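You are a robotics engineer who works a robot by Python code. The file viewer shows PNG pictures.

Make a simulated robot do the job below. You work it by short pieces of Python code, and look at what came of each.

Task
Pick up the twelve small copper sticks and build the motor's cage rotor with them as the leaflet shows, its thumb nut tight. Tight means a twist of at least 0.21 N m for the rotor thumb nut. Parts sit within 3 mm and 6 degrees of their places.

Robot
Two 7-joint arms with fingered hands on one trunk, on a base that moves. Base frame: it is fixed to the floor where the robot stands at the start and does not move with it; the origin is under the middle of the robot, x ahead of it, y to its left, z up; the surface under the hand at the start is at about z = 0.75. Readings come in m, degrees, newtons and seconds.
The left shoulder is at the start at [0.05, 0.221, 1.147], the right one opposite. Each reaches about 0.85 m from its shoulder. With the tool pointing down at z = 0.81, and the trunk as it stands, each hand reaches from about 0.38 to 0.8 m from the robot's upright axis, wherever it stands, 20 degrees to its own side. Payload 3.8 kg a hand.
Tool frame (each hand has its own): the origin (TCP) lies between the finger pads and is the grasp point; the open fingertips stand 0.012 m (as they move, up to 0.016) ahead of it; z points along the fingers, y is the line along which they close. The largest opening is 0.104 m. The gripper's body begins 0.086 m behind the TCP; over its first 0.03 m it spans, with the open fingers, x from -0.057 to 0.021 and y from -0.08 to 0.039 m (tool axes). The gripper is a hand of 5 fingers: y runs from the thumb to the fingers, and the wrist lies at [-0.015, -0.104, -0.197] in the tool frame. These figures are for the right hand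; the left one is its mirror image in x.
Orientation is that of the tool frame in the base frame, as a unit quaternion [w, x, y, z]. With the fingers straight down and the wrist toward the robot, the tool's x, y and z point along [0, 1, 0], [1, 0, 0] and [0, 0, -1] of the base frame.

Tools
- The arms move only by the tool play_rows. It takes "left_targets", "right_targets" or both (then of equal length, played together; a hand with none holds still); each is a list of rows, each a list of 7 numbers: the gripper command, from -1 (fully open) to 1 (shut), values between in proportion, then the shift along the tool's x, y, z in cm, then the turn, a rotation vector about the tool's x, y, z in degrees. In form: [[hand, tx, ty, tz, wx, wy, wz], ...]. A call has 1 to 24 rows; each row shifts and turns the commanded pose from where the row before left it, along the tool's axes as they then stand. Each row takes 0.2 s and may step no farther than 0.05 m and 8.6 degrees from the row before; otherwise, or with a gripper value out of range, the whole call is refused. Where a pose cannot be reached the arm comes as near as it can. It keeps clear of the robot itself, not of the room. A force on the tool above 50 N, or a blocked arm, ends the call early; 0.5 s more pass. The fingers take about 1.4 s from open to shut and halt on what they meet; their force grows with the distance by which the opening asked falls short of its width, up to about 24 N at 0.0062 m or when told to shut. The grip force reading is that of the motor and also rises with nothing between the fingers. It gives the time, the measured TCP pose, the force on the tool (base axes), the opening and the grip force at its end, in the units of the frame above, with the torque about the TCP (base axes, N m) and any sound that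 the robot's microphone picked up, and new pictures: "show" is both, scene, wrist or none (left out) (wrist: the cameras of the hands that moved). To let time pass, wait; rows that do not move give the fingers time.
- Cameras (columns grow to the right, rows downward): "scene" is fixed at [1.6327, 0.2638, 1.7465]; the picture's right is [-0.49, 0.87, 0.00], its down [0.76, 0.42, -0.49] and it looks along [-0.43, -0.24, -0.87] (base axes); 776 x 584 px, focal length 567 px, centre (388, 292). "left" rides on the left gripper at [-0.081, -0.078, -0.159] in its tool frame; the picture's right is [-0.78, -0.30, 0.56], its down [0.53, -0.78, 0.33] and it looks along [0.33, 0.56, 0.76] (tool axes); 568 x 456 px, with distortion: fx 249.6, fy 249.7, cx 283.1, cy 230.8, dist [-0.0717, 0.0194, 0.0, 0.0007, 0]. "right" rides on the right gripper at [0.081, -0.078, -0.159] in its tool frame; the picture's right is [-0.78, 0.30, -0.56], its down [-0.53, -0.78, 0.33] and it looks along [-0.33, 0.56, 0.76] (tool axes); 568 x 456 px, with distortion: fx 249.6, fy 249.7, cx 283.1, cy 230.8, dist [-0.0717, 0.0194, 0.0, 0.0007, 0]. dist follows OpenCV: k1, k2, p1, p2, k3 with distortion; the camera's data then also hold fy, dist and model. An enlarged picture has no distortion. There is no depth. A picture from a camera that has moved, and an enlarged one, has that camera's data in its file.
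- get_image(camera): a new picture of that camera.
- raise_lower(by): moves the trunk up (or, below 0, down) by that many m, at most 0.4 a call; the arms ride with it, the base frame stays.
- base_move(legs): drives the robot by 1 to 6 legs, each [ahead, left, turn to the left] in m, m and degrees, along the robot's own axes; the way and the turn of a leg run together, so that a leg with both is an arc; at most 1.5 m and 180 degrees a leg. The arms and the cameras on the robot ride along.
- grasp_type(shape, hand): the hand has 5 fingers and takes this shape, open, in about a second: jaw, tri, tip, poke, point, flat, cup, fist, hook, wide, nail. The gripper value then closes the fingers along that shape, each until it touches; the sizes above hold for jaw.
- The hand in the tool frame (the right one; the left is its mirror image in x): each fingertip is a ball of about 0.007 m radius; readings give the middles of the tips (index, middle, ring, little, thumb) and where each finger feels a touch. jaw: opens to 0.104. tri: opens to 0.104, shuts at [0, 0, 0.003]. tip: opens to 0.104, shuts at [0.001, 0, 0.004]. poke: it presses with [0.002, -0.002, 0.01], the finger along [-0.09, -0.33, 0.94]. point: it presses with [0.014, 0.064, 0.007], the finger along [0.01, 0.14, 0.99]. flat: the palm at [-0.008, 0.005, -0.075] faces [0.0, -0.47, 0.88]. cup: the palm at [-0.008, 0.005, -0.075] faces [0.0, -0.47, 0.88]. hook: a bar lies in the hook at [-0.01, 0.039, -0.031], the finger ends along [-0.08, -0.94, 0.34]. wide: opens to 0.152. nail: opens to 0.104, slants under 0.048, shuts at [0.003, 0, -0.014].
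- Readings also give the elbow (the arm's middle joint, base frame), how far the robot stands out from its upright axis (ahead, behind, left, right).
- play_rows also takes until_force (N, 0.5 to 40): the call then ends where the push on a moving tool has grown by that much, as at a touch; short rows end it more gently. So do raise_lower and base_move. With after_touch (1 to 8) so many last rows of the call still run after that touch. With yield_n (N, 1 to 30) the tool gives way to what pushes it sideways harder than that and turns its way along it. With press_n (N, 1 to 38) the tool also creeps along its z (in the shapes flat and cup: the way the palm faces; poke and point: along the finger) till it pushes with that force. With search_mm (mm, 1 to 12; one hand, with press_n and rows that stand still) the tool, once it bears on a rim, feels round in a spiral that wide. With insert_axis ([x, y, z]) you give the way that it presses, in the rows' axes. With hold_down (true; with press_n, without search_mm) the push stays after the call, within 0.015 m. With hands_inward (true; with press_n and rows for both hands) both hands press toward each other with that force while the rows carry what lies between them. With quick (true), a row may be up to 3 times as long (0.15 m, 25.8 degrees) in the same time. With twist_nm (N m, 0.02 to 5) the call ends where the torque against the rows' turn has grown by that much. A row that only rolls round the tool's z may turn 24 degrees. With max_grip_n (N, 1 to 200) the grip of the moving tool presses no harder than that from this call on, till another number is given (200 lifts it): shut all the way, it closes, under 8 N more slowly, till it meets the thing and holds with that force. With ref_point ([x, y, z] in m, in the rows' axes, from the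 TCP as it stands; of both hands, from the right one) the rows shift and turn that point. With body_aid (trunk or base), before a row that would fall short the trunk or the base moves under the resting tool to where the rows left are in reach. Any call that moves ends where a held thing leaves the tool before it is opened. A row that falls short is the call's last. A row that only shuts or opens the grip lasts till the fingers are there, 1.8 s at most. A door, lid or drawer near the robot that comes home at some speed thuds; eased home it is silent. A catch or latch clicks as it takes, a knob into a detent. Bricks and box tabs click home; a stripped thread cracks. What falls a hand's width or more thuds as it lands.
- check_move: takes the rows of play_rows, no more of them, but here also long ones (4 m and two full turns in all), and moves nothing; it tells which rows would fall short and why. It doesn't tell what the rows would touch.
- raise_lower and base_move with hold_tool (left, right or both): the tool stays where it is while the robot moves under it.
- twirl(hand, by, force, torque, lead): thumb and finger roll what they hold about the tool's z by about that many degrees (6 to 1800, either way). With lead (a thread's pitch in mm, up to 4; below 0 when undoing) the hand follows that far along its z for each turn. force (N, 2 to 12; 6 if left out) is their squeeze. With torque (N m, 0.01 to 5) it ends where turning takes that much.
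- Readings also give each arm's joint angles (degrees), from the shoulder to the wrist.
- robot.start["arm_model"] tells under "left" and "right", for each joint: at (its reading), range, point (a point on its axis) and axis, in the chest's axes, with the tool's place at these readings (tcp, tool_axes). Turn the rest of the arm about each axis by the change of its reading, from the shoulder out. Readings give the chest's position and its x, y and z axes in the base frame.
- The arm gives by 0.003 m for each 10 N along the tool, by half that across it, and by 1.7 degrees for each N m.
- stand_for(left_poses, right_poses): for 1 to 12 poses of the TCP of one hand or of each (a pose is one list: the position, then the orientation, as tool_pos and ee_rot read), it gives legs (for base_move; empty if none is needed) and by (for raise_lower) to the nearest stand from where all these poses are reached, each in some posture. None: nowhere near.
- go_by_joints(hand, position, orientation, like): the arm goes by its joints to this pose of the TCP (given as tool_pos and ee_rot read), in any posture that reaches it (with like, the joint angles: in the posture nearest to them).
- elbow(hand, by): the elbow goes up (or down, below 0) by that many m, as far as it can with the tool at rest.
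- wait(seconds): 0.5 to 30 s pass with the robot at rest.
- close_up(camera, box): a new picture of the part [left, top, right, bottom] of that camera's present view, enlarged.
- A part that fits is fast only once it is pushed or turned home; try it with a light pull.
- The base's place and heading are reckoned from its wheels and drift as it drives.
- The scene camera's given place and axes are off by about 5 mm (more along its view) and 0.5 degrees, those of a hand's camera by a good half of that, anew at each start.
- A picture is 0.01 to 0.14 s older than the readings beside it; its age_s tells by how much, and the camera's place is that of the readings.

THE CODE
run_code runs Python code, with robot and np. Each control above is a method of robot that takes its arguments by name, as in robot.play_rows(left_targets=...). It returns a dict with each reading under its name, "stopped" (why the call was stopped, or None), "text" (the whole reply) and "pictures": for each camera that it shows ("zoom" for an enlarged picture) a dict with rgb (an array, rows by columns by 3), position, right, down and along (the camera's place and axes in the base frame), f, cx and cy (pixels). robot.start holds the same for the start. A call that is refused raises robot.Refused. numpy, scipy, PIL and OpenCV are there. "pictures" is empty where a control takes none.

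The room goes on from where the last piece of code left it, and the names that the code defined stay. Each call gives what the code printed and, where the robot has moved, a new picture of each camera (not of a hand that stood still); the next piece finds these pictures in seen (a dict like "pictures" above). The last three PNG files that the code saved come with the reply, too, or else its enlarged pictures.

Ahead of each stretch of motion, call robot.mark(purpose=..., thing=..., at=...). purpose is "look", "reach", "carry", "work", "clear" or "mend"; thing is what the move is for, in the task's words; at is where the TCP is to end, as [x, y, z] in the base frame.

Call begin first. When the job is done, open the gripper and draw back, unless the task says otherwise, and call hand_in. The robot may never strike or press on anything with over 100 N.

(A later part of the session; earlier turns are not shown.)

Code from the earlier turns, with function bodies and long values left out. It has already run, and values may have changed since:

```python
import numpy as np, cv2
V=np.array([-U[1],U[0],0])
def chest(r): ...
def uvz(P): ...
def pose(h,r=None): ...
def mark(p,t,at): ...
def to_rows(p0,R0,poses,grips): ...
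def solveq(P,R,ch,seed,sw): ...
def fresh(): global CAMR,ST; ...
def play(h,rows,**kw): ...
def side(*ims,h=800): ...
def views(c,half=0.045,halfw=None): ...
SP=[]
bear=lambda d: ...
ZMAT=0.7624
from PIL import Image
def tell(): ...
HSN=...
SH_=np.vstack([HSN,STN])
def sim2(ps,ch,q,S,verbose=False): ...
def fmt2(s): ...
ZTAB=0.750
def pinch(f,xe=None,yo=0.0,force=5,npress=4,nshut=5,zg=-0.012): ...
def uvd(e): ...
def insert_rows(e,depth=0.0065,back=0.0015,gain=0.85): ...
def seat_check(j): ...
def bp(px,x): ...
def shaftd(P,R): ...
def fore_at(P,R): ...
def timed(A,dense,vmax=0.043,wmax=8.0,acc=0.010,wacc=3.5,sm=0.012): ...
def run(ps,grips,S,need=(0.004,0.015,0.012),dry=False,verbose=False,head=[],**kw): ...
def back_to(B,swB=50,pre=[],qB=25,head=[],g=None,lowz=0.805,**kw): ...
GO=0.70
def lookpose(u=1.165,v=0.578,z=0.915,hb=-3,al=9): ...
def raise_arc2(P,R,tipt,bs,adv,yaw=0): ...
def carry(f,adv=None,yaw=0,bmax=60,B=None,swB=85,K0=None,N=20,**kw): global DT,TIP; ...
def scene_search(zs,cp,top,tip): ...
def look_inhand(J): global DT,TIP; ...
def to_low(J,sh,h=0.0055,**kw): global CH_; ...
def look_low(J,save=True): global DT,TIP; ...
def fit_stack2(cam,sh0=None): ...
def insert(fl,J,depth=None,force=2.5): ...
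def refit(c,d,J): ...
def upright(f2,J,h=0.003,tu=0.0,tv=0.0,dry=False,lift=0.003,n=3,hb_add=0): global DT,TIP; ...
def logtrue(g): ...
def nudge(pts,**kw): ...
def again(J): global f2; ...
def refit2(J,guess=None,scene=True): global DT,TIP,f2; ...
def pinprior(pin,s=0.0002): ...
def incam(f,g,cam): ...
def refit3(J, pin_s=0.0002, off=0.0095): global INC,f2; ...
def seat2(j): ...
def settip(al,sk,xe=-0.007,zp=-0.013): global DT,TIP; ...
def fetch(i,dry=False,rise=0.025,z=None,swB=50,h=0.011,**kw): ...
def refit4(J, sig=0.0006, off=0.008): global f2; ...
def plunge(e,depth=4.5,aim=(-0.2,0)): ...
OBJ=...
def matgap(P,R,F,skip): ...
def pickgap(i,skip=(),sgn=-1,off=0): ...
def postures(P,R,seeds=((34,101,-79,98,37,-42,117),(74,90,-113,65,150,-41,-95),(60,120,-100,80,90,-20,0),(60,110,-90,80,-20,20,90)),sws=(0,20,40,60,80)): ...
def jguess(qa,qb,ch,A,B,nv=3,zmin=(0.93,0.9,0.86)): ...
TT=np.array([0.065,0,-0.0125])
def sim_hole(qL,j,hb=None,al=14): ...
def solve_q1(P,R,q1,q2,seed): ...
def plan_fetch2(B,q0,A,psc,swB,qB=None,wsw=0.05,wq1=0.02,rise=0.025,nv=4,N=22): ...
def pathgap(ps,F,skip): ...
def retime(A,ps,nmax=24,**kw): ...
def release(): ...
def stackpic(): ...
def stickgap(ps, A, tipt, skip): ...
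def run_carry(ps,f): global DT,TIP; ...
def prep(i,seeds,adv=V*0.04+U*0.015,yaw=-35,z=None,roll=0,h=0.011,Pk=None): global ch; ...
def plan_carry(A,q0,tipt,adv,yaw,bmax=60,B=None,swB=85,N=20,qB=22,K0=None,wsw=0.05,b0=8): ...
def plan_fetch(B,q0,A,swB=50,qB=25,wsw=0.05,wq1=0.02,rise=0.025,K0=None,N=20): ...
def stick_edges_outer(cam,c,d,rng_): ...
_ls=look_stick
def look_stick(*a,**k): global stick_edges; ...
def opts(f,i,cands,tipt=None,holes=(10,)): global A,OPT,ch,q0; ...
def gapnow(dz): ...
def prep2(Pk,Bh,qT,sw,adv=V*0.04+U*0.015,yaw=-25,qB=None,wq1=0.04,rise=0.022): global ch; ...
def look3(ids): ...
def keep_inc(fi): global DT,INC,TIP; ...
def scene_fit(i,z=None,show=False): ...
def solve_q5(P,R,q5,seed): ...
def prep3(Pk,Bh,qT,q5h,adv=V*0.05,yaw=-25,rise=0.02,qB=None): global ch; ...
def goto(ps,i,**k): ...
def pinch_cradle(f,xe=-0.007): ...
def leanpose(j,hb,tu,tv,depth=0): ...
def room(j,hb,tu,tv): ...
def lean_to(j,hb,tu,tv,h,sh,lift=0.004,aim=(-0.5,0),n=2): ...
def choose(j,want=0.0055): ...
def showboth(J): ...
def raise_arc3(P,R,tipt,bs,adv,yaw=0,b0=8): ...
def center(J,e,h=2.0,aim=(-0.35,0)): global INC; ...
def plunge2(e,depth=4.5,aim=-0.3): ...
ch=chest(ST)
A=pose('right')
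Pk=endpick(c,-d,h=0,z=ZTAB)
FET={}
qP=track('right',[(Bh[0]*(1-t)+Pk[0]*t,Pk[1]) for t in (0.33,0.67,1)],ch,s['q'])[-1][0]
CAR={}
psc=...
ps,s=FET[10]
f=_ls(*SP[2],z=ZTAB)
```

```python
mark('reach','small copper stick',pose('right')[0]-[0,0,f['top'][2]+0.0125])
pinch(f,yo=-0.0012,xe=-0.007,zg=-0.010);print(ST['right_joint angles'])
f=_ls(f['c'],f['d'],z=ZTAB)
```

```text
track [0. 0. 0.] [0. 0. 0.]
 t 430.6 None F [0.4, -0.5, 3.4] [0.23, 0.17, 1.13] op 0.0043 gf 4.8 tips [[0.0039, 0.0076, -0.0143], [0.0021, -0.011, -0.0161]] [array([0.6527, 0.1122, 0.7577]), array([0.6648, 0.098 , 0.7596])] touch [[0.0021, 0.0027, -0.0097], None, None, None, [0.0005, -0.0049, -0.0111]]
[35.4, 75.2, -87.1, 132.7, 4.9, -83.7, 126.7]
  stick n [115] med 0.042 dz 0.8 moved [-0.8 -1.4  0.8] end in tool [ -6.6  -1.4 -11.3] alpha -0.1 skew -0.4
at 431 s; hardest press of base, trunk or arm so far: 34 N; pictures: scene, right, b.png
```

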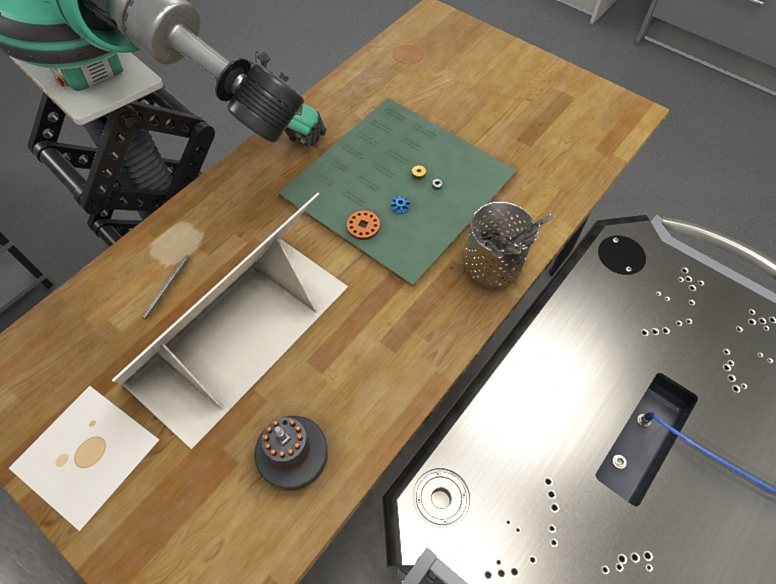

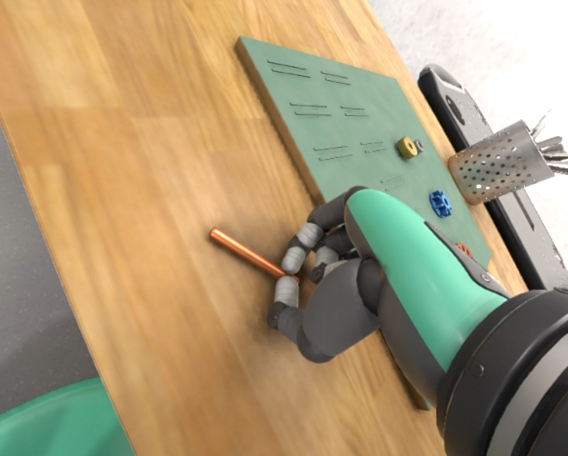

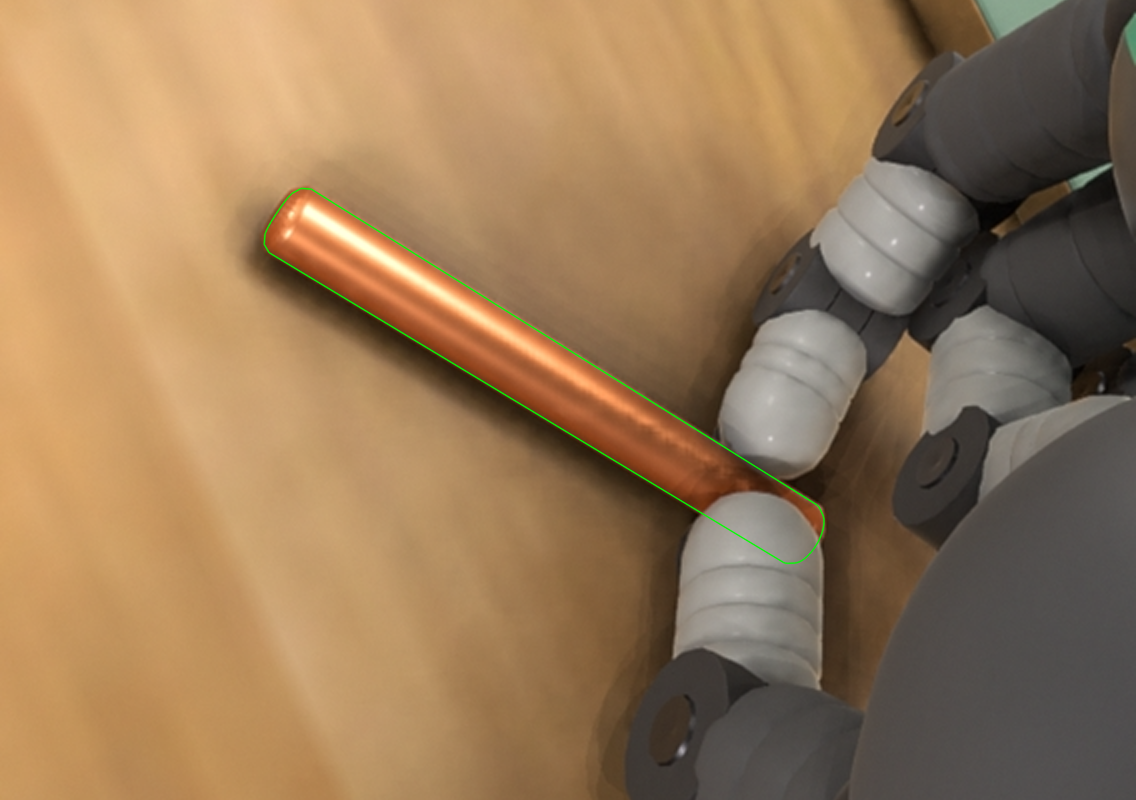

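```python
mark('work','pinch on the copper stick',pose('right')[0]+[0,0,0.002])
play('right',[[1,0,0,-0.09,0,0,0],[1,0,0,-0.06,0,0,0],[1,0,0,-0.04,0,0,0],[1,0,0,0,0,0,0]]);tell()
f=_ls(f['c'],f['d'],z=ZTAB)
ch=chest(ST);A=pose('right');q0=np.array(ST['right_joint angles']);tipt=f['top']+f['dt']*0.072;CAR={};print(q0,tipt)
for wsw,qB,N in ((0.3,None,22),(0.5,None,24)):
    psc,sc=plan_carry(A,q0,tipt,V*0.08,60,b0=4,wsw=wsw,qB=qB,N=N);print('    ',stickgap(psc,A,tipt,[2]),sim_hole(sc['q'],4));CAR[wsw]=(psc,sc)
```

```text
track [ 0.2669  0.2309 -1.5605] [-0.0048 -0.0695 -0.0017]
 t 431.5 None F [0.5, -0.4, 2.0] None op 0.0038 gf 4.8 tips [[0.0039, 0.0076, -0.0143], [0.0021, -0.011, -0.0161]] [array([0.653 , 0.1124, 0.758 ]), array([0.6651, 0.0982, 0.7599])] touch [[0.0017, 0.002, -0.01], None, None, None, [0.0005, -0.006, -0.0115]]
  stick n [113] med 0.046 dz 0.8 moved [0.4 0.2 0.8] end in tool [ -6.7  -1.4 -10.9] alpha -0.1 skew -0.4
[ 35.4  75.3 -87.  132.8   5.  -83.7 126.7] [ 0.0653 -0.002  -0.0111]
  carry q[  26  112 -101   75   50  -65   62] sw  79 err0.000 marg  9(j6) dq 11 fore0.023 leaf0.035 cup0.033 arb0.069 low0.750 33 cost 20.0 qA [  54   75 -104  132  -20  -93   52]
     ({}, {}) j4 q[  28   92 -120   47   84  -58   54] sw  98 err0.000 marg 27(j3) dq  7 fore0.018 leaf0.039 cup0.196 arb0.007 low0.847
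  carry q[ 20 111 -98  75  52 -63  63] sw  83 err0.000 marg  9(j2) dq 14 fore0.042 leaf0.030 cup0.087 arb0.069 low0.750 34 cost 18.4 qA [  54   75 -104  132  -20  -93   52]
     ({}, {}) j4 q[  21   92 -115   47   84  -58   54] sw  99 err0.000 marg 32(j3) dq  6 fore0.018 leaf0.039 cup0.196 arb0.007 low0.847
at 432 s; hardest press of base, trunk or arm so far: 34 N; pictures: scene, b.png
```

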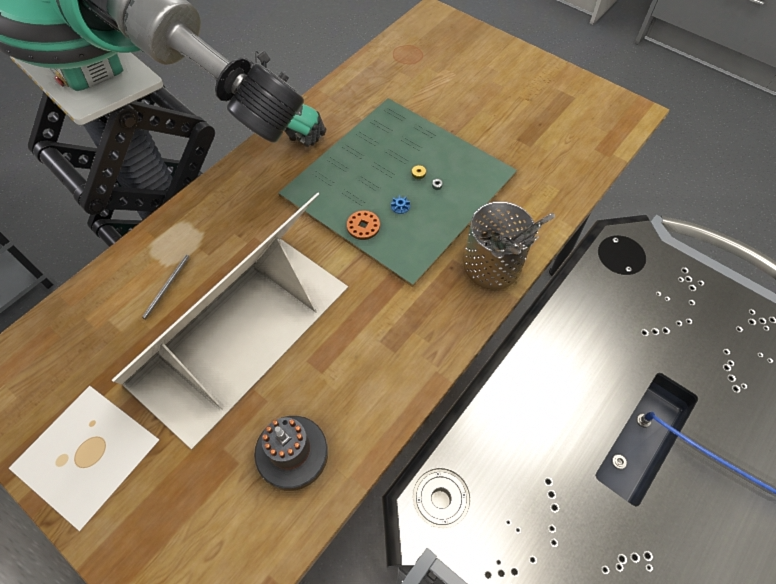

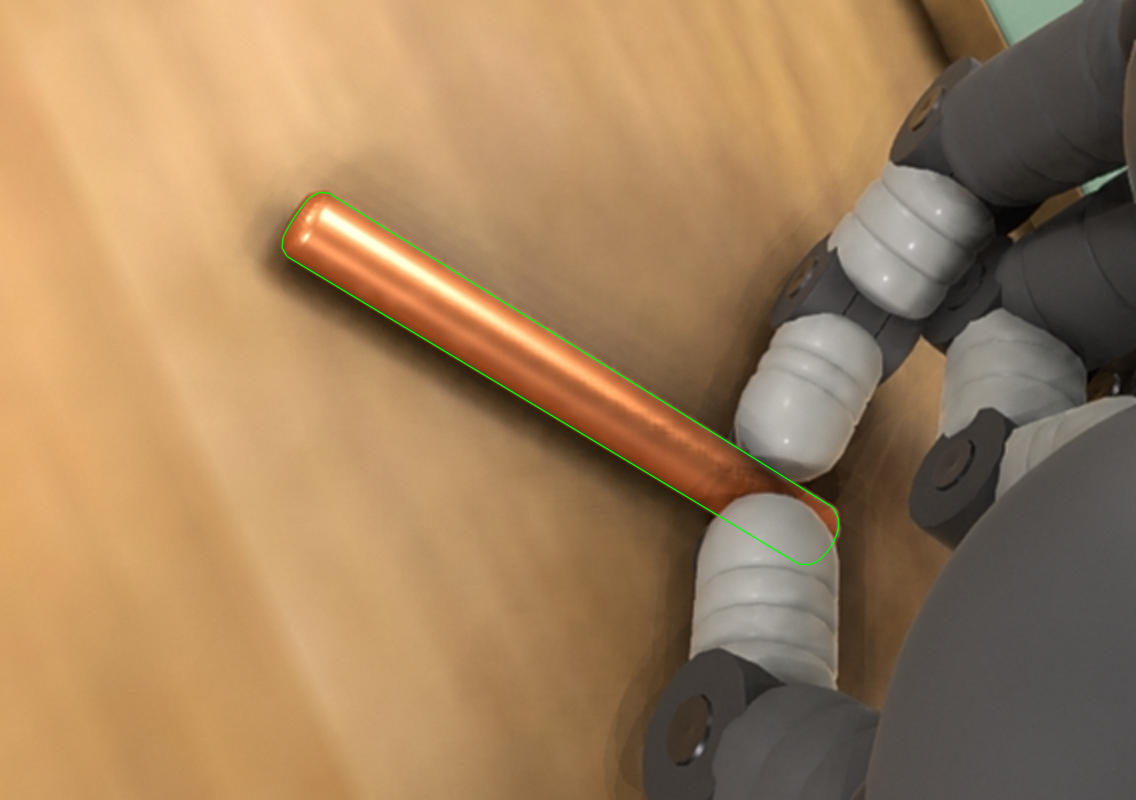

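```python
psc,sc=CAR[0.5];s_=sim2(psc,ch,q0,SH_,True)
print([(uvz(P+R@tipt).round(3).tolist(),round(np.degrees(np.arcsin(-R[2,0]))),round(bear(R[:,2]))) for P,R in psc])
```

```text
[0.661 0.109 0.747] [ 36  74 -86 133   8 -87 124] sw   1 fore 0.105 leaf 0.247 cup 0.318 arb 0.626 low 0.750
   [0.66  0.111 0.755] [ 39  72 -86 132  12 -92 117] sw  -2 fore 0.107 leaf 0.254 cup 0.316 arb 0.631 low 0.751
   [0.655 0.116 0.763] [ 41  70 -86 132  13 -95 108] sw  -3 fore 0.110 leaf 0.266 cup 0.314 arb 0.640 low 0.752
   [0.649 0.12  0.77 ] [ 43  69 -87 131  13 -98  99] sw  -4 fore 0.114 leaf 0.279 cup 0.313 arb 0.650 low 0.753
   [0.643 0.123 0.776] [  45   67  -88  130   11 -100   91] sw  -5 fore 0.118 leaf 0.292 cup 0.312 arb 0.661 low 0.753
   [0.635 0.124 0.783] [  46   65  -90  130    8 -102   84] sw  -6 fore 0.122 leaf 0.295 cup 0.312 arb 0.674 low 0.753
   [0.628 0.127 0.79 ] [  48   64  -92  129    5 -103   77] sw  -6 fore 0.126 leaf 0.298 cup 0.313 arb 0.679 low 0.755
   [0.621 0.132 0.798] [  50   64  -94  129    0 -104   70] sw  -6 fore 0.128 leaf 0.299 cup 0.312 arb 0.679 low 0.758
   [0.614 0.143 0.808] [  51   65  -97  130   -5 -103   63] sw  -4 fore 0.127 leaf 0.299 cup 0.312 arb 0.674 low 0.763
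   [0.608 0.16  0.819] [  53   68 -100  131  -11 -100   57] sw   0 fore 0.122 leaf 0.296 cup 0.311 arb 0.666 low 0.769
   [0.604 0.182 0.83 ] [  54   73 -103  132  -17  -95   53] sw   6 fore 0.118 leaf 0.291 cup 0.314 arb 0.654 low 0.777
   [0.615 0.205 0.84 ] [  53   78 -105  133  -23  -92   52] sw  12 fore 0.116 leaf 0.274 cup 0.320 arb 0.632 low 0.783
   [0.641 0.233 0.85 ] [  52   84 -107  135  -29  -92   53] sw  20 fore 0.122 leaf 0.243 cup 0.334 arb 0.597 low 0.791
   [0.671 0.266 0.864] [  50   92 -110  135  -37  -90   55] sw  33 fore 0.140 leaf 0.204 cup 0.334 arb 0.555 low 0.802
   [0.7   0.301 0.879] [  48   99 -112  135  -43  -88   58] sw  46 fore 0.159 leaf 0.167 cup 0.299 arb 0.515 low 0.815
   [0.727 0.336 0.896] [  46  106 -113  134  -48  -85   62] sw  55 fore 0.167 leaf 0.126 cup 0.265 arb 0.478 low 0.827
   [0.751 0.373 0.915] [  45  113 -113  132  -52  -80   66] sw  60 fore 0.140 leaf 0.086 cup 0.231 arb 0.447 low 0.840
   [0.771 0.41  0.938] [  45  120 -111  130  -53  -74   71] sw  61 fore 0.117 leaf 0.051 cup 0.201 arb 0.423 low 0.861
   [0.787 0.447 0.963] [  44  127 -107  128  -52  -66   76] sw  59 fore 0.099 leaf 0.051 cup 0.167 arb 0.404 low 0.888
   [0.802 0.484 0.989] [  44  132 -103  126  -48  -58   79] sw  57 fore 0.086 leaf 0.039 cup 0.132 arb 0.392 low 0.920
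   [0.817 0.521 1.015] [ 43 136 -98 122 -42 -49  80] sw  55 fore 0.077 leaf 0.032 cup 0.102 arb 0.383 low 0.951
   [0.837 0.556 1.039] [ 41 138 -92 118 -30 -43  78] sw  55 fore 0.083 leaf 0.030 cup 0.087 arb 0.375 low 0.976
   [0.859 0.582 1.056] [ 36 138 -87 115 -16 -42  74] sw  57 fore 0.095 leaf 0.032 cup 0.088 arb 0.365 low 0.993
   [0.882 0.599 1.065] [ 31 138 -84 111  -4 -44  70] sw  59 fore 0.103 leaf 0.037 cup 0.091 arb 0.355 low 1.002
   [0.907 0.611 1.07 ] [ 27 136 -81 108   7 -47  67] sw  62 fore 0.107 leaf 0.044 cup 0.098 arb 0.340 low 1.006
   [0.934 0.619 1.07 ] [ 24 134 -80 104  16 -50  64] sw  64 fore 0.106 leaf 0.050 cup 0.108 arb 0.319 low 1.006
   [0.963 0.623 1.066] [ 21 132 -79 100  24 -54  61] sw  66 fore 0.102 leaf 0.056 cup 0.124 arb 0.293 low 1.002
   [0.998 0.623 1.057] [ 20 129 -80  96  31 -58  60] sw  67 fore 0.092 leaf 0.060 cup 0.138 arb 0.260 low 0.993
   [1.038 0.617 1.043] [ 19 125 -83  92  36 -61  60] sw  70 fore 0.078 leaf 0.053 cup 0.158 arb 0.218 low 0.976
   [1.081 0.608 1.024] [ 19 121 -87  87  41 -63  61] sw  73 fore 0.064 leaf 0.039 cup 0.173 arb 0.171 low 0.954
   [1.119 0.597 1.005] [ 19 117 -91  83  45 -64  62] sw  76 fore 0.055 leaf 0.033 cup 0.177 arb 0.129 low 0.933
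   [1.146 0.588 0.991] [ 20 114 -95  79  48 -64  63] sw  80 fore 0.048 leaf 0.032 cup 0.182 arb 0.097 low 0.917
   [1.163 0.583 0.982] [ 20 112 -97  76  51 -64  63] sw  82 fore 0.044 leaf 0.034 cup 0.187 arb 0.078 low 0.907
   [1.171 0.58  0.978] [ 20 111 -98  75  52 -63  63] sw  83 fore 0.042 leaf 0.035 cup 0.190 arb 0.069 low 0.902
[([0.608, 0.069, 0.755], 3, 31), ([0.608, 0.069, 0.756], 9, 36), ([0.608, 0.069, 0.757], 15, 42), ([0.608, 0.069, 0.757], 21, 48), ([0.608, 0.069, 0.757], 27, 55), ([0.608, 0.07, 0.757], 32, 61), ([0.608, 0.072, 0.759], 38, 67), ([0.608, 0.078, 0.762], 43, 74), ([0.608, 0.092, 0.767], 48, 80), ([0.608, 0.113, 0.773], 54, 87), ([0.608, 0.139, 0.78], 58, 92), ([0.621, 0.165, 0.787], 62, 95), ([0.646, 0.196, 0.795], 66, 95), ([0.676, 0.235, 0.806], 71, 96), ([0.704, 0.274, 0.819], 75, 96), ([0.731, 0.312, 0.834], 78, 96), ([0.754, 0.351, 0.853], 80, 95), ([0.774, 0.389, 0.875], 81, 94), ([0.789, 0.425, 0.9], 80, 92), ([0.803, 0.46, 0.927], 78, 89), ([0.817, 0.494, 0.954], 76, 84), ([0.833, 0.528, 0.979], 74, 77), ([0.851, 0.553, 0.996], 74, 69), ([0.871, 0.572, 1.005], 74, 60), ([0.892, 0.587, 1.01], 74, 52), ([0.916, 0.598, 1.01], 75, 43), ([0.944, 0.606, 1.005], 76, 35), ([0.976, 0.609, 0.996], 77, 27), ([1.016, 0.607, 0.981], 78, 19), ([1.059, 0.601, 0.962], 79, 11), ([1.097, 0.592, 0.943], 80, 5), ([1.124, 0.586, 0.929], 81, 1), ([1.142, 0.581, 0.92], 81, -2), ([1.15, 0.579, 0.915], 81, -3)]
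at 432 s; hardest press of base, trunk or arm so far: 34 N; pictures: none, as the robot has not moved
```

```python
k=16;kw_=dict(vmax=0.046,wmax=8.3,acc=0.010,wacc=3.3,sm=0.006)
p1=timed(A,psc[:k],**kw_);p2=timed(psc[k-1],psc[k:],**kw_);print(len(p1),len(p2))
print([uvz(P+R@tipt).round(4).tolist() for P,R in p1[:10]])
s1=sim2(p1,ch,q0,SH_);print(fmt2(s1));s2_=sim2(p2,ch,s1['q'],SH_);print(fmt2(s2_))
if len(p1)<=24 and len(p2)<=24:
    run_carry(p1,f);tell();print(ST['right_joint angles'])
```

```text
19 22
[[0.608, 0.0695, 0.755], [0.6079, 0.0694, 0.7556], [0.6079, 0.0694, 0.7564], [0.6079, 0.0693, 0.757], [0.6079, 0.0693, 0.7572], [0.6079, 0.0694, 0.7573], [0.608, 0.0709, 0.7583], [0.608, 0.076, 0.7609], [0.608, 0.0864, 0.7649], [0.6081, 0.1034, 0.7705]]
q[  46  106 -112  134  -48  -85   62] sw  55 err0.000 marg  9(j4) dq  9 fore0.105 leaf0.126 cup0.265 arb0.478 low0.750
q[ 19 111 -98  75  52 -63  63] sw  83 err0.000 marg  9(j2) dq 12 fore0.042 leaf0.030 cup0.087 arb0.069 low0.829
q[  46  106 -112  134  -48  -85   62] sw  55 err0.000 marg  9(j4) dq  9 fore0.105 leaf0.126 cup0.265 arb0.478 low0.750 19
  track [ 1.265   2.4867 -2.0011] [ 0.0066 -0.225   0.0149]
 t 435.8 None F [0.0, -0.3, 0.4] None op 0.0027 gf 5.2 tips [[0.0047, 0.0058, -0.0139], [0.0029, -0.011, -0.015]] [array([0.7239, 0.3235, 0.8936]), array([0.7407, 0.3245, 0.8954])] touch [[0.0019, 0.0006, -0.0089], None, None, None, [0.0021, -0.0054, -0.0107]]
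[46.4, 105.8, -113.3, 133.2, -48.5, -84.5, 61.9]
at 436 s; hardest press of base, trunk or arm so far: 34 N; pictures: scene, right
```

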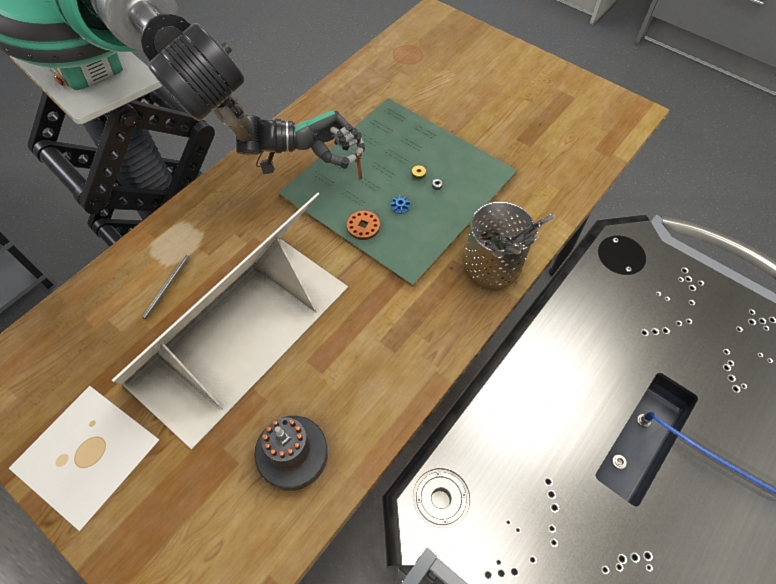

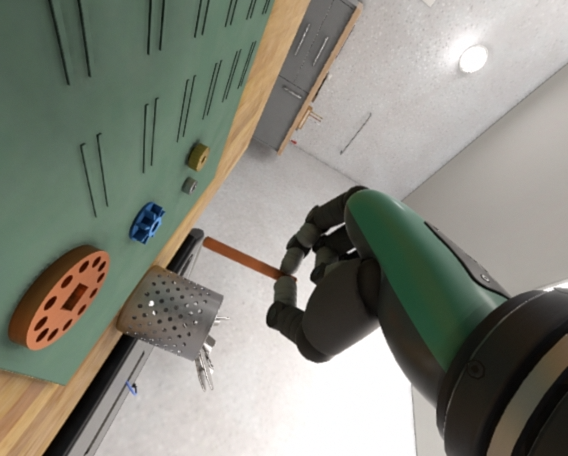

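```python
print(OBJ)
SIDEV={}
for k_,(c_,r_,h_) in OBJ.items():
    cc=np.array([c_[0],c_[1],ZMAT+h_/2]);SIDEV[k_]=views(cc,max(r_*1.5,0.025))
print(list(SIDEV))
for n_,ks in (('a.png',list(SIDEV)[:2]),('b.png',list(SIDEV)[2:4])):
    Image.fromarray(np.vstack([side(SIDEV[k_][0]['rgb'],SIDEV[k_][1]['rgb'],h=500) for k_ in ks])).save(n_)
```

```text
{'nut': (array([ 0.8765, -0.11  ,  0.7784]), 0.0158, 0.016), 'spacer': (array([ 0.8882, -0.0584,  0.7764]), 0.0107, 0.014), 'fan': (array([ 0.972 , -0.1073,  0.7794]), 0.0215, 0.016), 'cB': (array([ 1.0603, -0.1532,  0.773 ]), 0.035, 0.011)}
['nut', 'spacer', 'fan', 'cB']
at 436 s; hardest press of base, trunk or arm so far: 34 N; pictures: a.png, b.png
```

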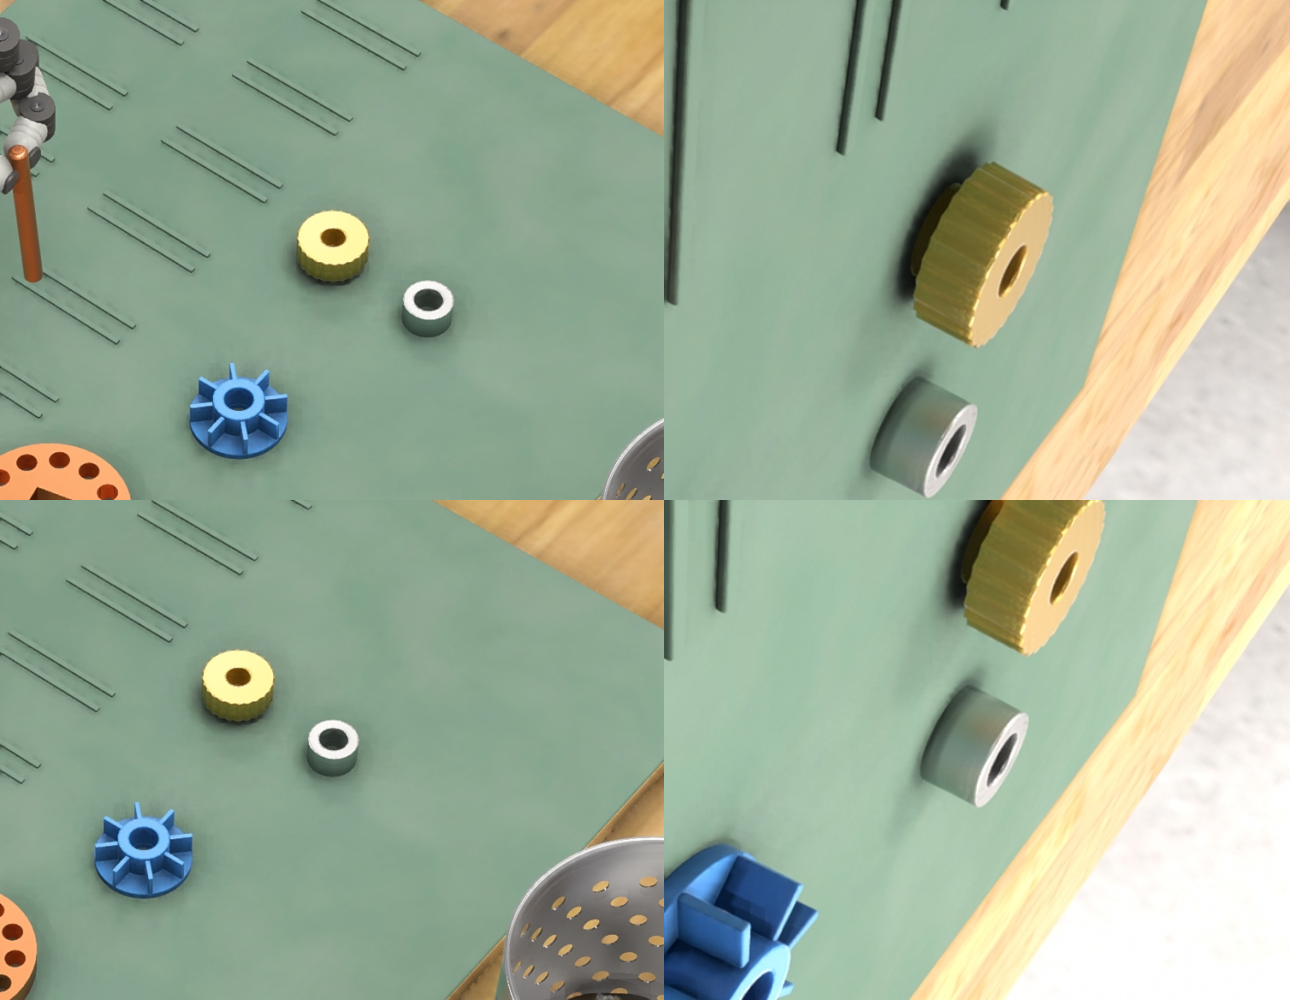

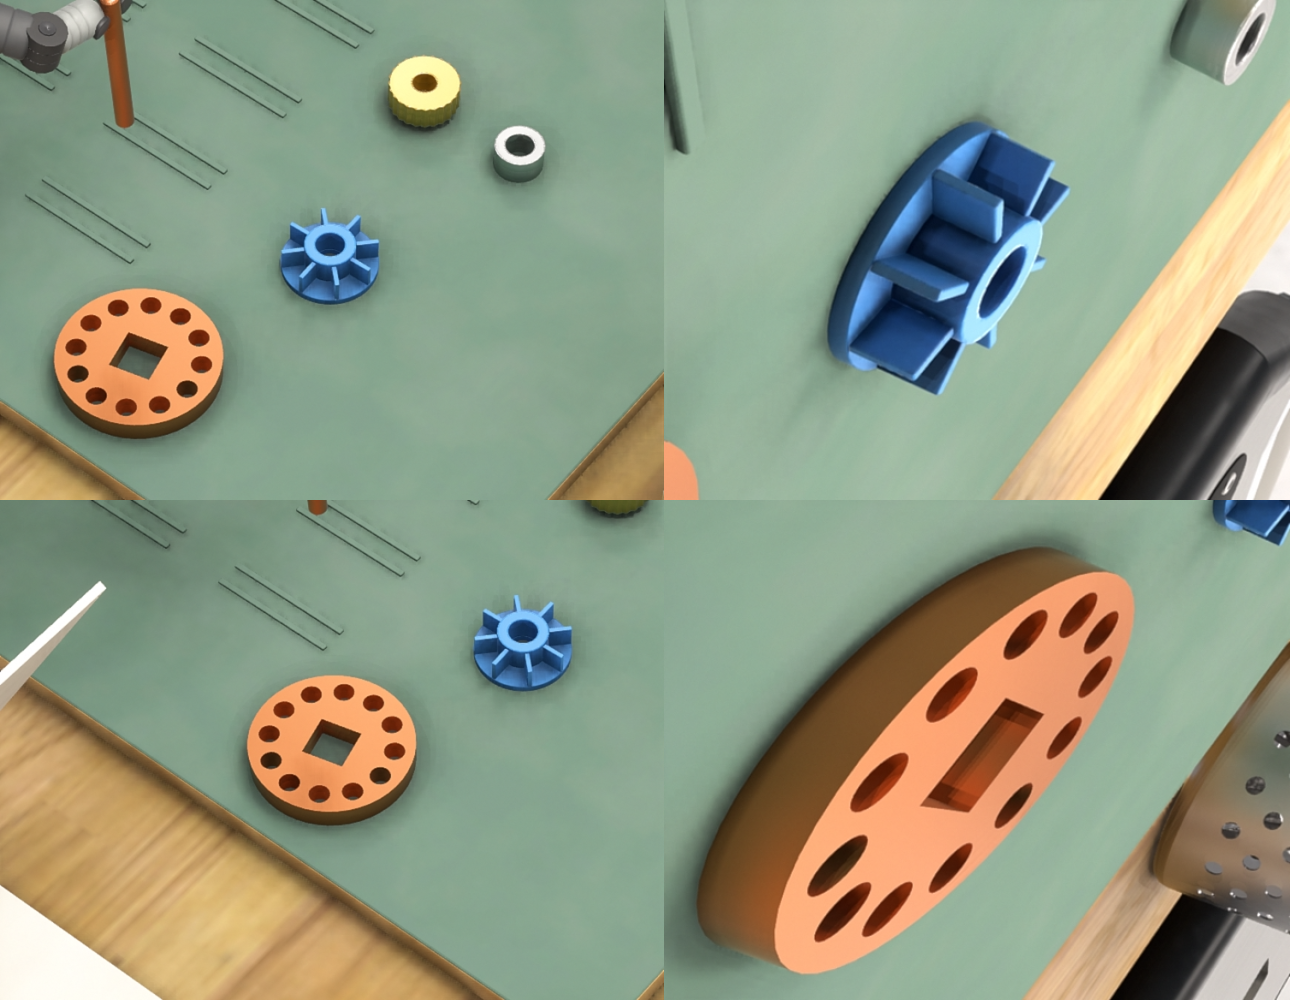

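```python
ch=chest(ST);A=pose('right');p2=timed(A,psc[k:],**kw_);print(len(p2))
mark('carry','copper stick to the rotor',p2[-1][0]);r=run(p2,1,SH_);tell();print(ST['right_joint angles'])
J=4;LEFT=[];fi=look_inhand(J);keep_inc(fi)
```

```text
21
q[ 21 111 -99  76  51 -64  64] sw  82 err0.000 marg  9(j2) dq 12 fore0.042 leaf0.031 cup0.087 arb0.069 low0.829 21
  track [ 4.6368  0.0775 -0.0692] [ 0.1963  0.2619 -0.0966]
 t 440.4 None F [-0.8, 0.8, -0.3] None op 0.0019 gf 4.9 tips [[0.0047, 0.0058, -0.0139], [0.0029, -0.011, -0.015]] [array([1.1608, 0.5843, 0.976 ]), array([1.1591, 0.5675, 0.9779])] touch [[0.0003, 0.0008, -0.0094], None, None, None, [0.0016, -0.006, -0.0089]]
[20.7, 112.2, -99.3, 76.3, 51.5, -63.2, 64.1]
  inhand [121, 74] med 0.039 sc 0.40 tip [63.4 -4.2  9.1] top [ -5.4  -2.9 -11.9] a 17.0 sk -1.0 stack [0.6 1.2 3.1] [16, 51, 24] 0.019 op 0.0019
   shifted [121, 74] 0.012 minus two-view: tip [-1.08 -0.4   0.02] top [-0.71 -0.24  0.06] [-0.18  0.51  0.04]
   wrist-only [121] 0.008 minus two-view: tip [-1.2  -0.44  0.02] top [-0.62 -0.21  0.09] [0. 0. 0.]
   top [ -5.4  -3.2 -12.6] a 16.7 sk -1.2 rv [ 0.05 -0.06 -0.29]
at 440 s; hardest press of base, trunk or arm so far: 34 N; pictures: scene, right, b.png
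```

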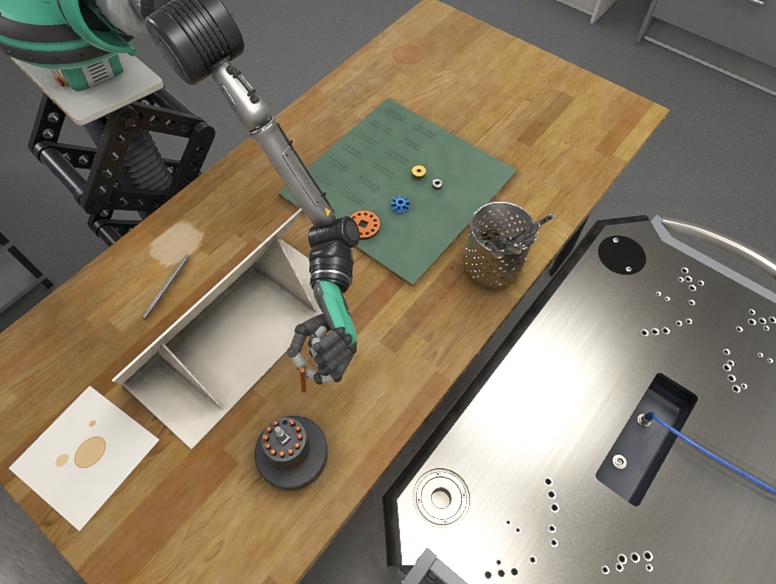

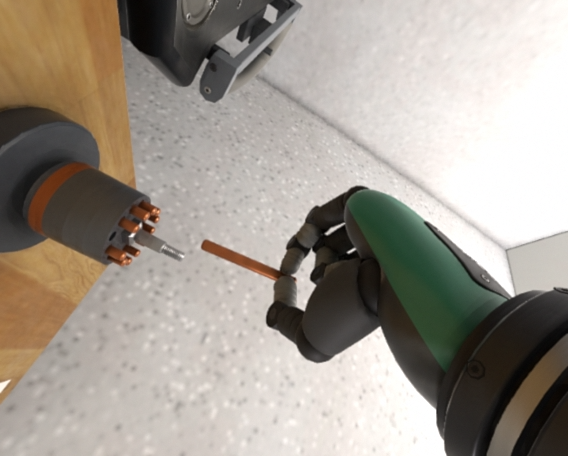

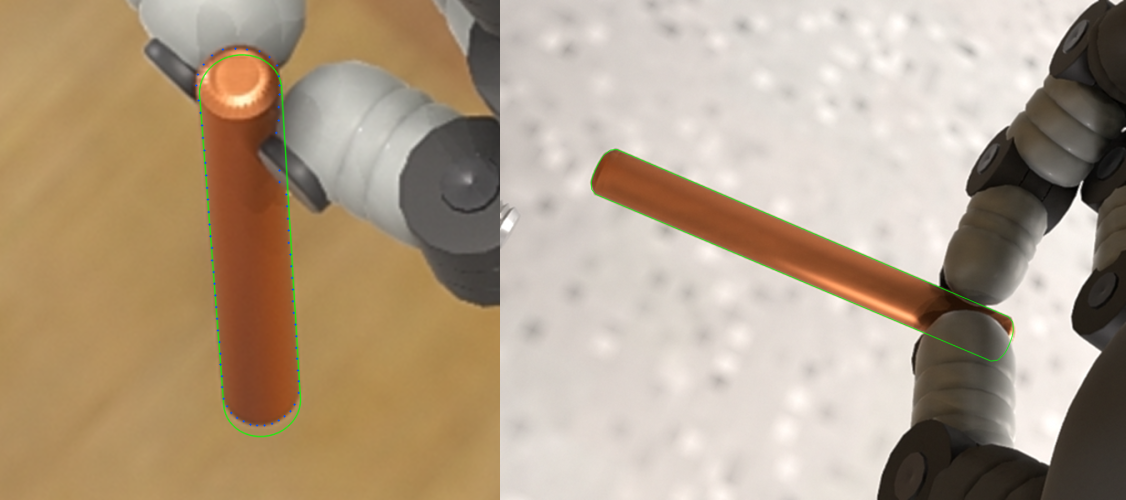

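```python
to_low(4,fi['g']['sh'],h=0.0045,dry=True,verbose=True)
```

```text
j4 hb -17 al 22 roll 0 depth 5.5 fore 0.060 reach 0.577 tilt -5.4 0.4
  shaft gap fingers 0.0100 stick 0.0165
   [1.179 0.577 0.977] [  21  112 -100   75   53  -62   64] sw  83 fore 0.044 leaf 0.035 cup 0.196 arb 0.090 low 0.904
   [1.187 0.574 0.973] [  22  112 -102   74   56  -61   64] sw  84 fore 0.047 leaf 0.040 cup 0.199 arb 0.081 low 0.906
   [1.201 0.571 0.967] [  23  111 -104   71   60  -58   63] sw  85 fore 0.053 leaf 0.047 cup 0.206 arb 0.068 low 0.908
   [1.215 0.567 0.961] [  24  110 -107   68   66  -56   62] sw  87 fore 0.059 leaf 0.055 cup 0.214 arb 0.056 low 0.912
   [1.226 0.564 0.956] [  26  109 -110   65   71  -54   60] sw  88 fore 0.063 leaf 0.062 cup 0.221 arb 0.046 low 0.914
   [1.233 0.562 0.944] [  27  107 -113   63   74  -52   60] sw  90 fore 0.059 leaf 0.063 cup 0.225 arb 0.034 low 0.906
   [1.235 0.561 0.929] [  27  104 -115   60   76  -51   60] sw  93 fore 0.050 leaf 0.063 cup 0.225 arb 0.019 low 0.893
   [1.235 0.561 0.919] [  27  103 -116   59   77  -50   61] sw  94 fore 0.043 leaf 0.064 cup 0.224 arb 0.010 low 0.883
   [1.235 0.561 0.914] [  27  102 -117   58   78  -50   61] sw  95 fore 0.039 leaf 0.064 cup 0.224 arb 0.006 low 0.878
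q[  27  102 -117   58   78  -50   61] sw  95 err0.000 marg 30(j3) dq  6 fore0.039 leaf0.035 cup0.196 arb0.006 low0.878 9
NOT RUN
at 440 s; hardest press of base, trunk or arm so far: 34 N; pictures: none, as the robot has not moved
```

```python
to_low(4,fi['g']['sh'],h=0.0045);tell();refit4(J)
```

```text
j4 hb -17 al 22 roll 0 depth 5.5 fore 0.060 reach 0.577 tilt -5.4 0.4
  shaft gap fingers 0.0100 stick 0.0165
q[  27  102 -117   58   78  -50   61] sw  95 err0.000 marg 30(j3) dq  6 fore0.039 leaf0.035 cup0.196 arb0.006 low0.878 9
  track [ 3.4854 -0.6314 -0.0403] [ 0.1698 -0.0517 -0.0978]
 t 442.7 None F [0.6, 0.6, 0.1] None op 0.0019 gf 4.9 tips [[0.0047, 0.0058, -0.0139], [0.0029, -0.011, -0.015]] [array([1.2222, 0.57  , 0.9156]), array([1.2169, 0.554 , 0.9176])] touch [[0.0017, 0.0001, -0.0091], None, None, None, [0.0016, -0.006, -0.0097]]
  carried [ 1.23 -1.06  4.86] | wrist [106] 0.015 [ 1.33 -1.68  4.95] | both [106, 31] 0.018 [ 2.68 -1.52  4.68] | tilt [-5.  0.] top moved [-0.01 -0.03  0.11] [ 0.45  0.05 -0.1 ] [16, 37, 26]
  true-cmd [ 5.78 -0.05  3.04] sh [2.29 0.58 3.08]
at 443 s; hardest press of base, trunk or arm so far: 34 N; pictures: scene, right, b.png
```

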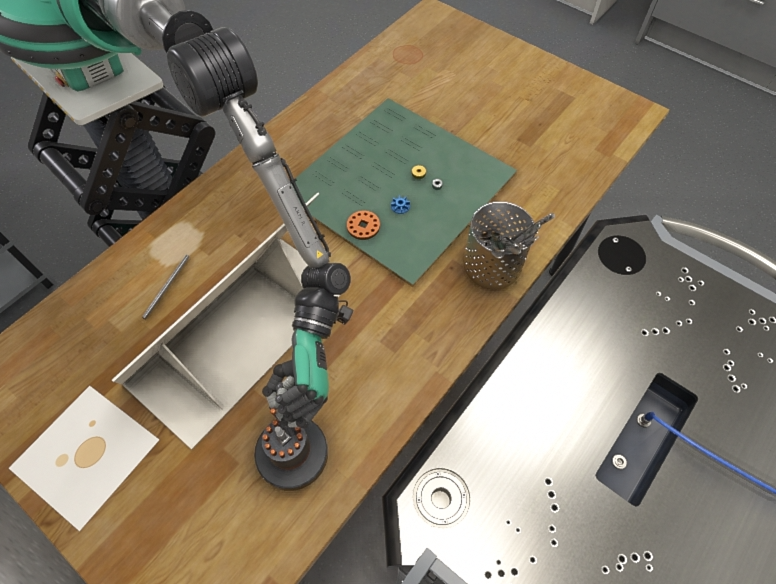

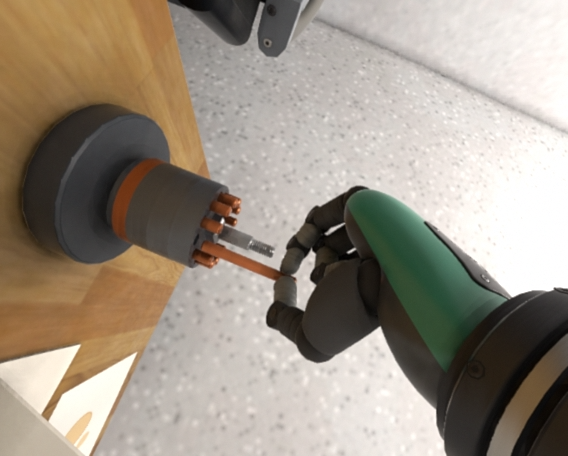

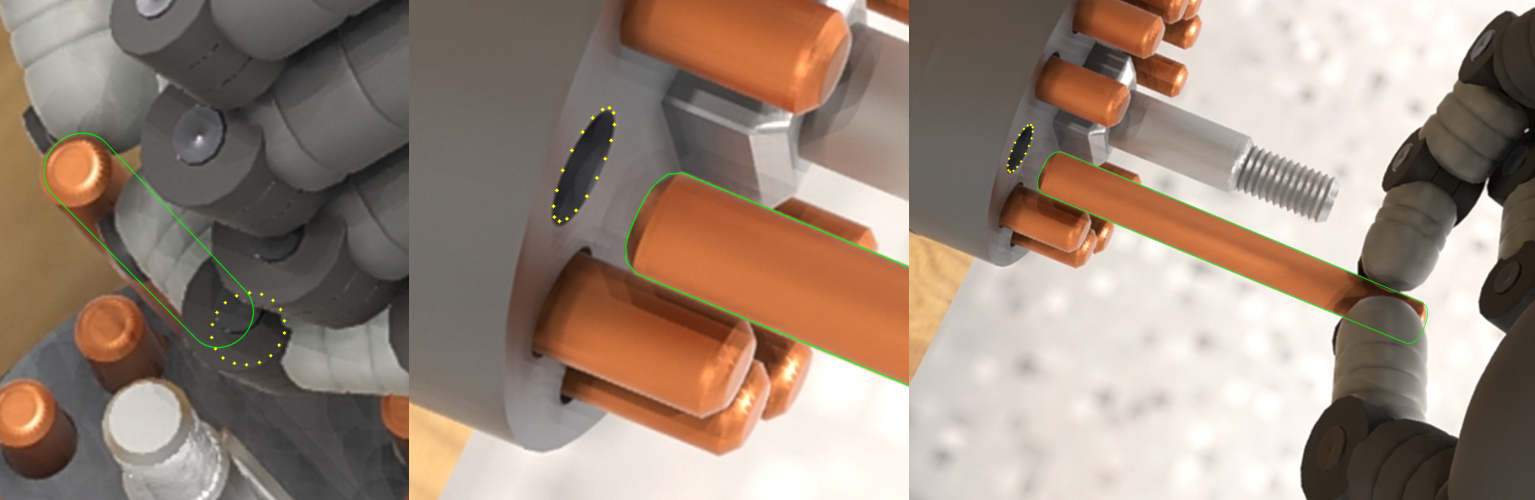

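```python
center(4,np.array([2.3,-1.55,4.8]),h=2.2,aim=(-0.3,0))
```

```text
track [ 2.26    1.9167 -1.5194] [ 0.0258 -0.0492  0.0012]
 t 443.4 None F [0.1, 0.0, -0.9] None op 0.0019 gf 5.2 tips [[0.0047, 0.0058, -0.0139], [0.0029, -0.011, -0.015]] [array([1.2183, 0.5741, 0.9115]), array([1.2131, 0.5581, 0.9135])] touch [[0.0017, 0.0013, -0.0086], None, None, None, [0.0005, -0.0064, -0.0087]]
  carried [-0.04  1.17  1.06] | wrist [122] 0.024 [-0.2   2.15  0.93] | both [123, 32] 0.036 [0.42 2.23 0.82] | tilt [-4.4  0.9] top moved [ 0.02 -0.03 -0.15] [ 0.13 -0.02 -0.23] [9, 37, 22]
  true-cmd [5.68 1.06 2.07] sh [ 3.42 -0.86  3.59]
at 443 s; hardest press of base, trunk or arm so far: 34 N; pictures: scene, right, b.png
```

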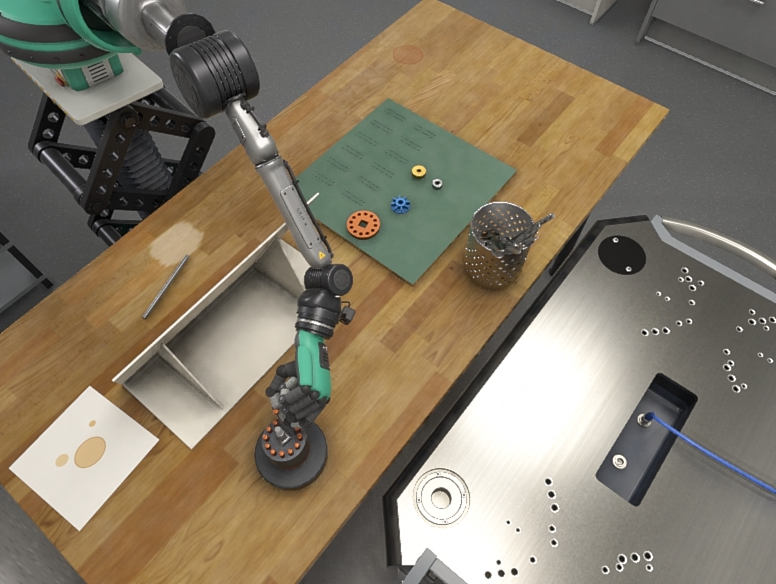

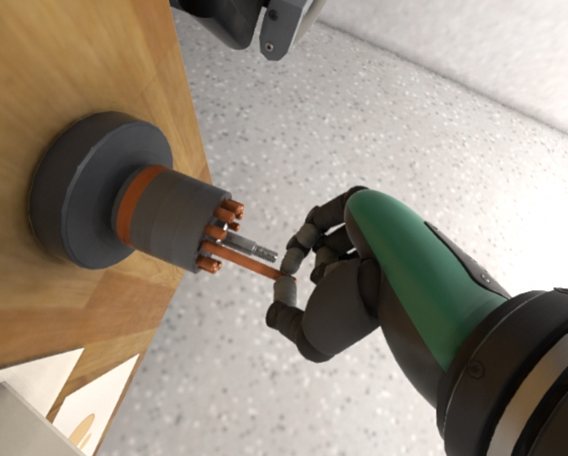

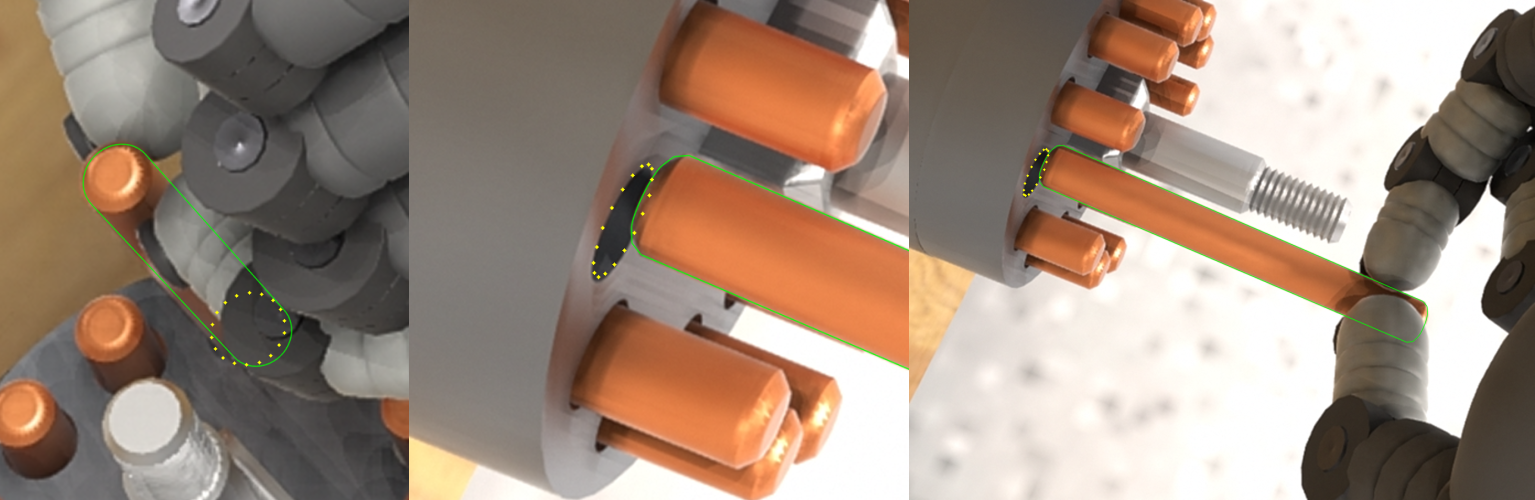

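```python
fresh(); tell(); refit4(J); fresh(); refit4(J)
```

```text
 t 443.4 None F [0.1, 0.0, -0.9] None op 0.0019 gf 5.2 tips [[0.0047, 0.0058, -0.0139], [0.0029, -0.011, -0.015]] [array([1.2183, 0.5741, 0.9115]), array([1.2131, 0.5581, 0.9135])] touch [[0.0017, 0.0013, -0.0086], None, None, None, [0.0005, -0.0064, -0.0087]]
  carried [-0.05  1.17  1.06] | wrist [123] 0.023 [-0.21  2.16  0.93] | both [123, 33] 0.035 [0.43 2.24 0.8 ] | tilt [-4.4  0.8] top moved [ 0.02 -0.02 -0.16] [ 0.13 -0.01 -0.25] [9, 37, 22]
  true-cmd [5.67 1.05 2.09] sh [ 3.41 -0.86  3.61]
  carried [-0.03  1.17  1.06] | wrist [122] 0.022 [-0.19  2.16  0.92] | both [122, 33] 0.033 [0.41 2.24 0.81] | tilt [-4.4  0.9] top moved [ 0.03 -0.04 -0.16] [ 0.14 -0.02 -0.24] [9, 36, 22]
  true-cmd [5.68 1.07 2.05] sh [ 3.42 -0.85  3.57]
at 443 s; hardest press of base, trunk or arm so far: 34 N; pictures: b.png
```

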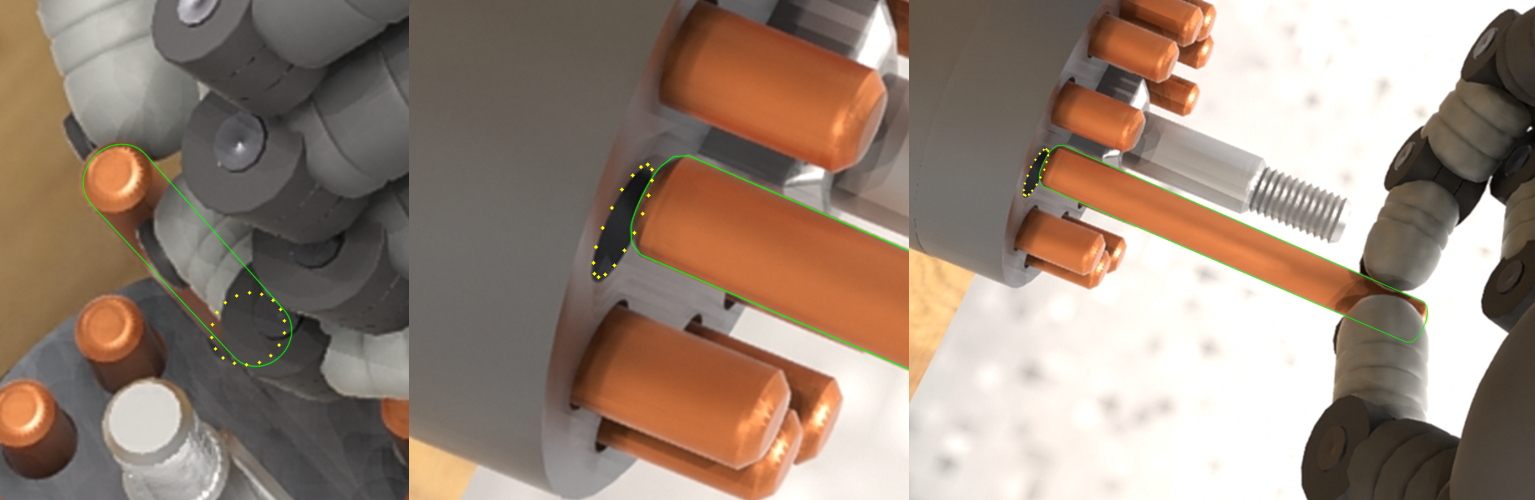

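```python
center(4,np.array([0.2,2.0,0.85]),h=1.6,aim=(-0.3,0))
```

```text
track [ 3.6994  0.6649 -0.0036] [ 0.1395 -0.075  -0.0968]
 t 444.0 None F [0.4, 0.6, 0.1] None op 0.0019 gf 5.0 tips [[0.0047, 0.0058, -0.0139], [0.0029, -0.011, -0.015]] [array([1.2193, 0.5708, 0.9137]), array([1.214 , 0.5549, 0.9158])] touch [[0.0021, 0.0013, -0.0094], None, None, None, [0.0, -0.0055, -0.008]]
  carried [-0.43  0.9   1.35] | wrist [123] 0.022 [-0.43  0.91  1.37] | both [122, 32] 0.023 [-0.5   0.91  1.49] | tilt [-4.  1.] top moved [-0.   -0.02  0.02] [-0.12 -0.05  0.15] [13, 37, 28]
  true-cmd [5.34 1.68 1.94] sh [1.64 1.01 1.94]
at 444 s; hardest press of base, trunk or arm so far: 34 N; pictures: scene, b.png
```

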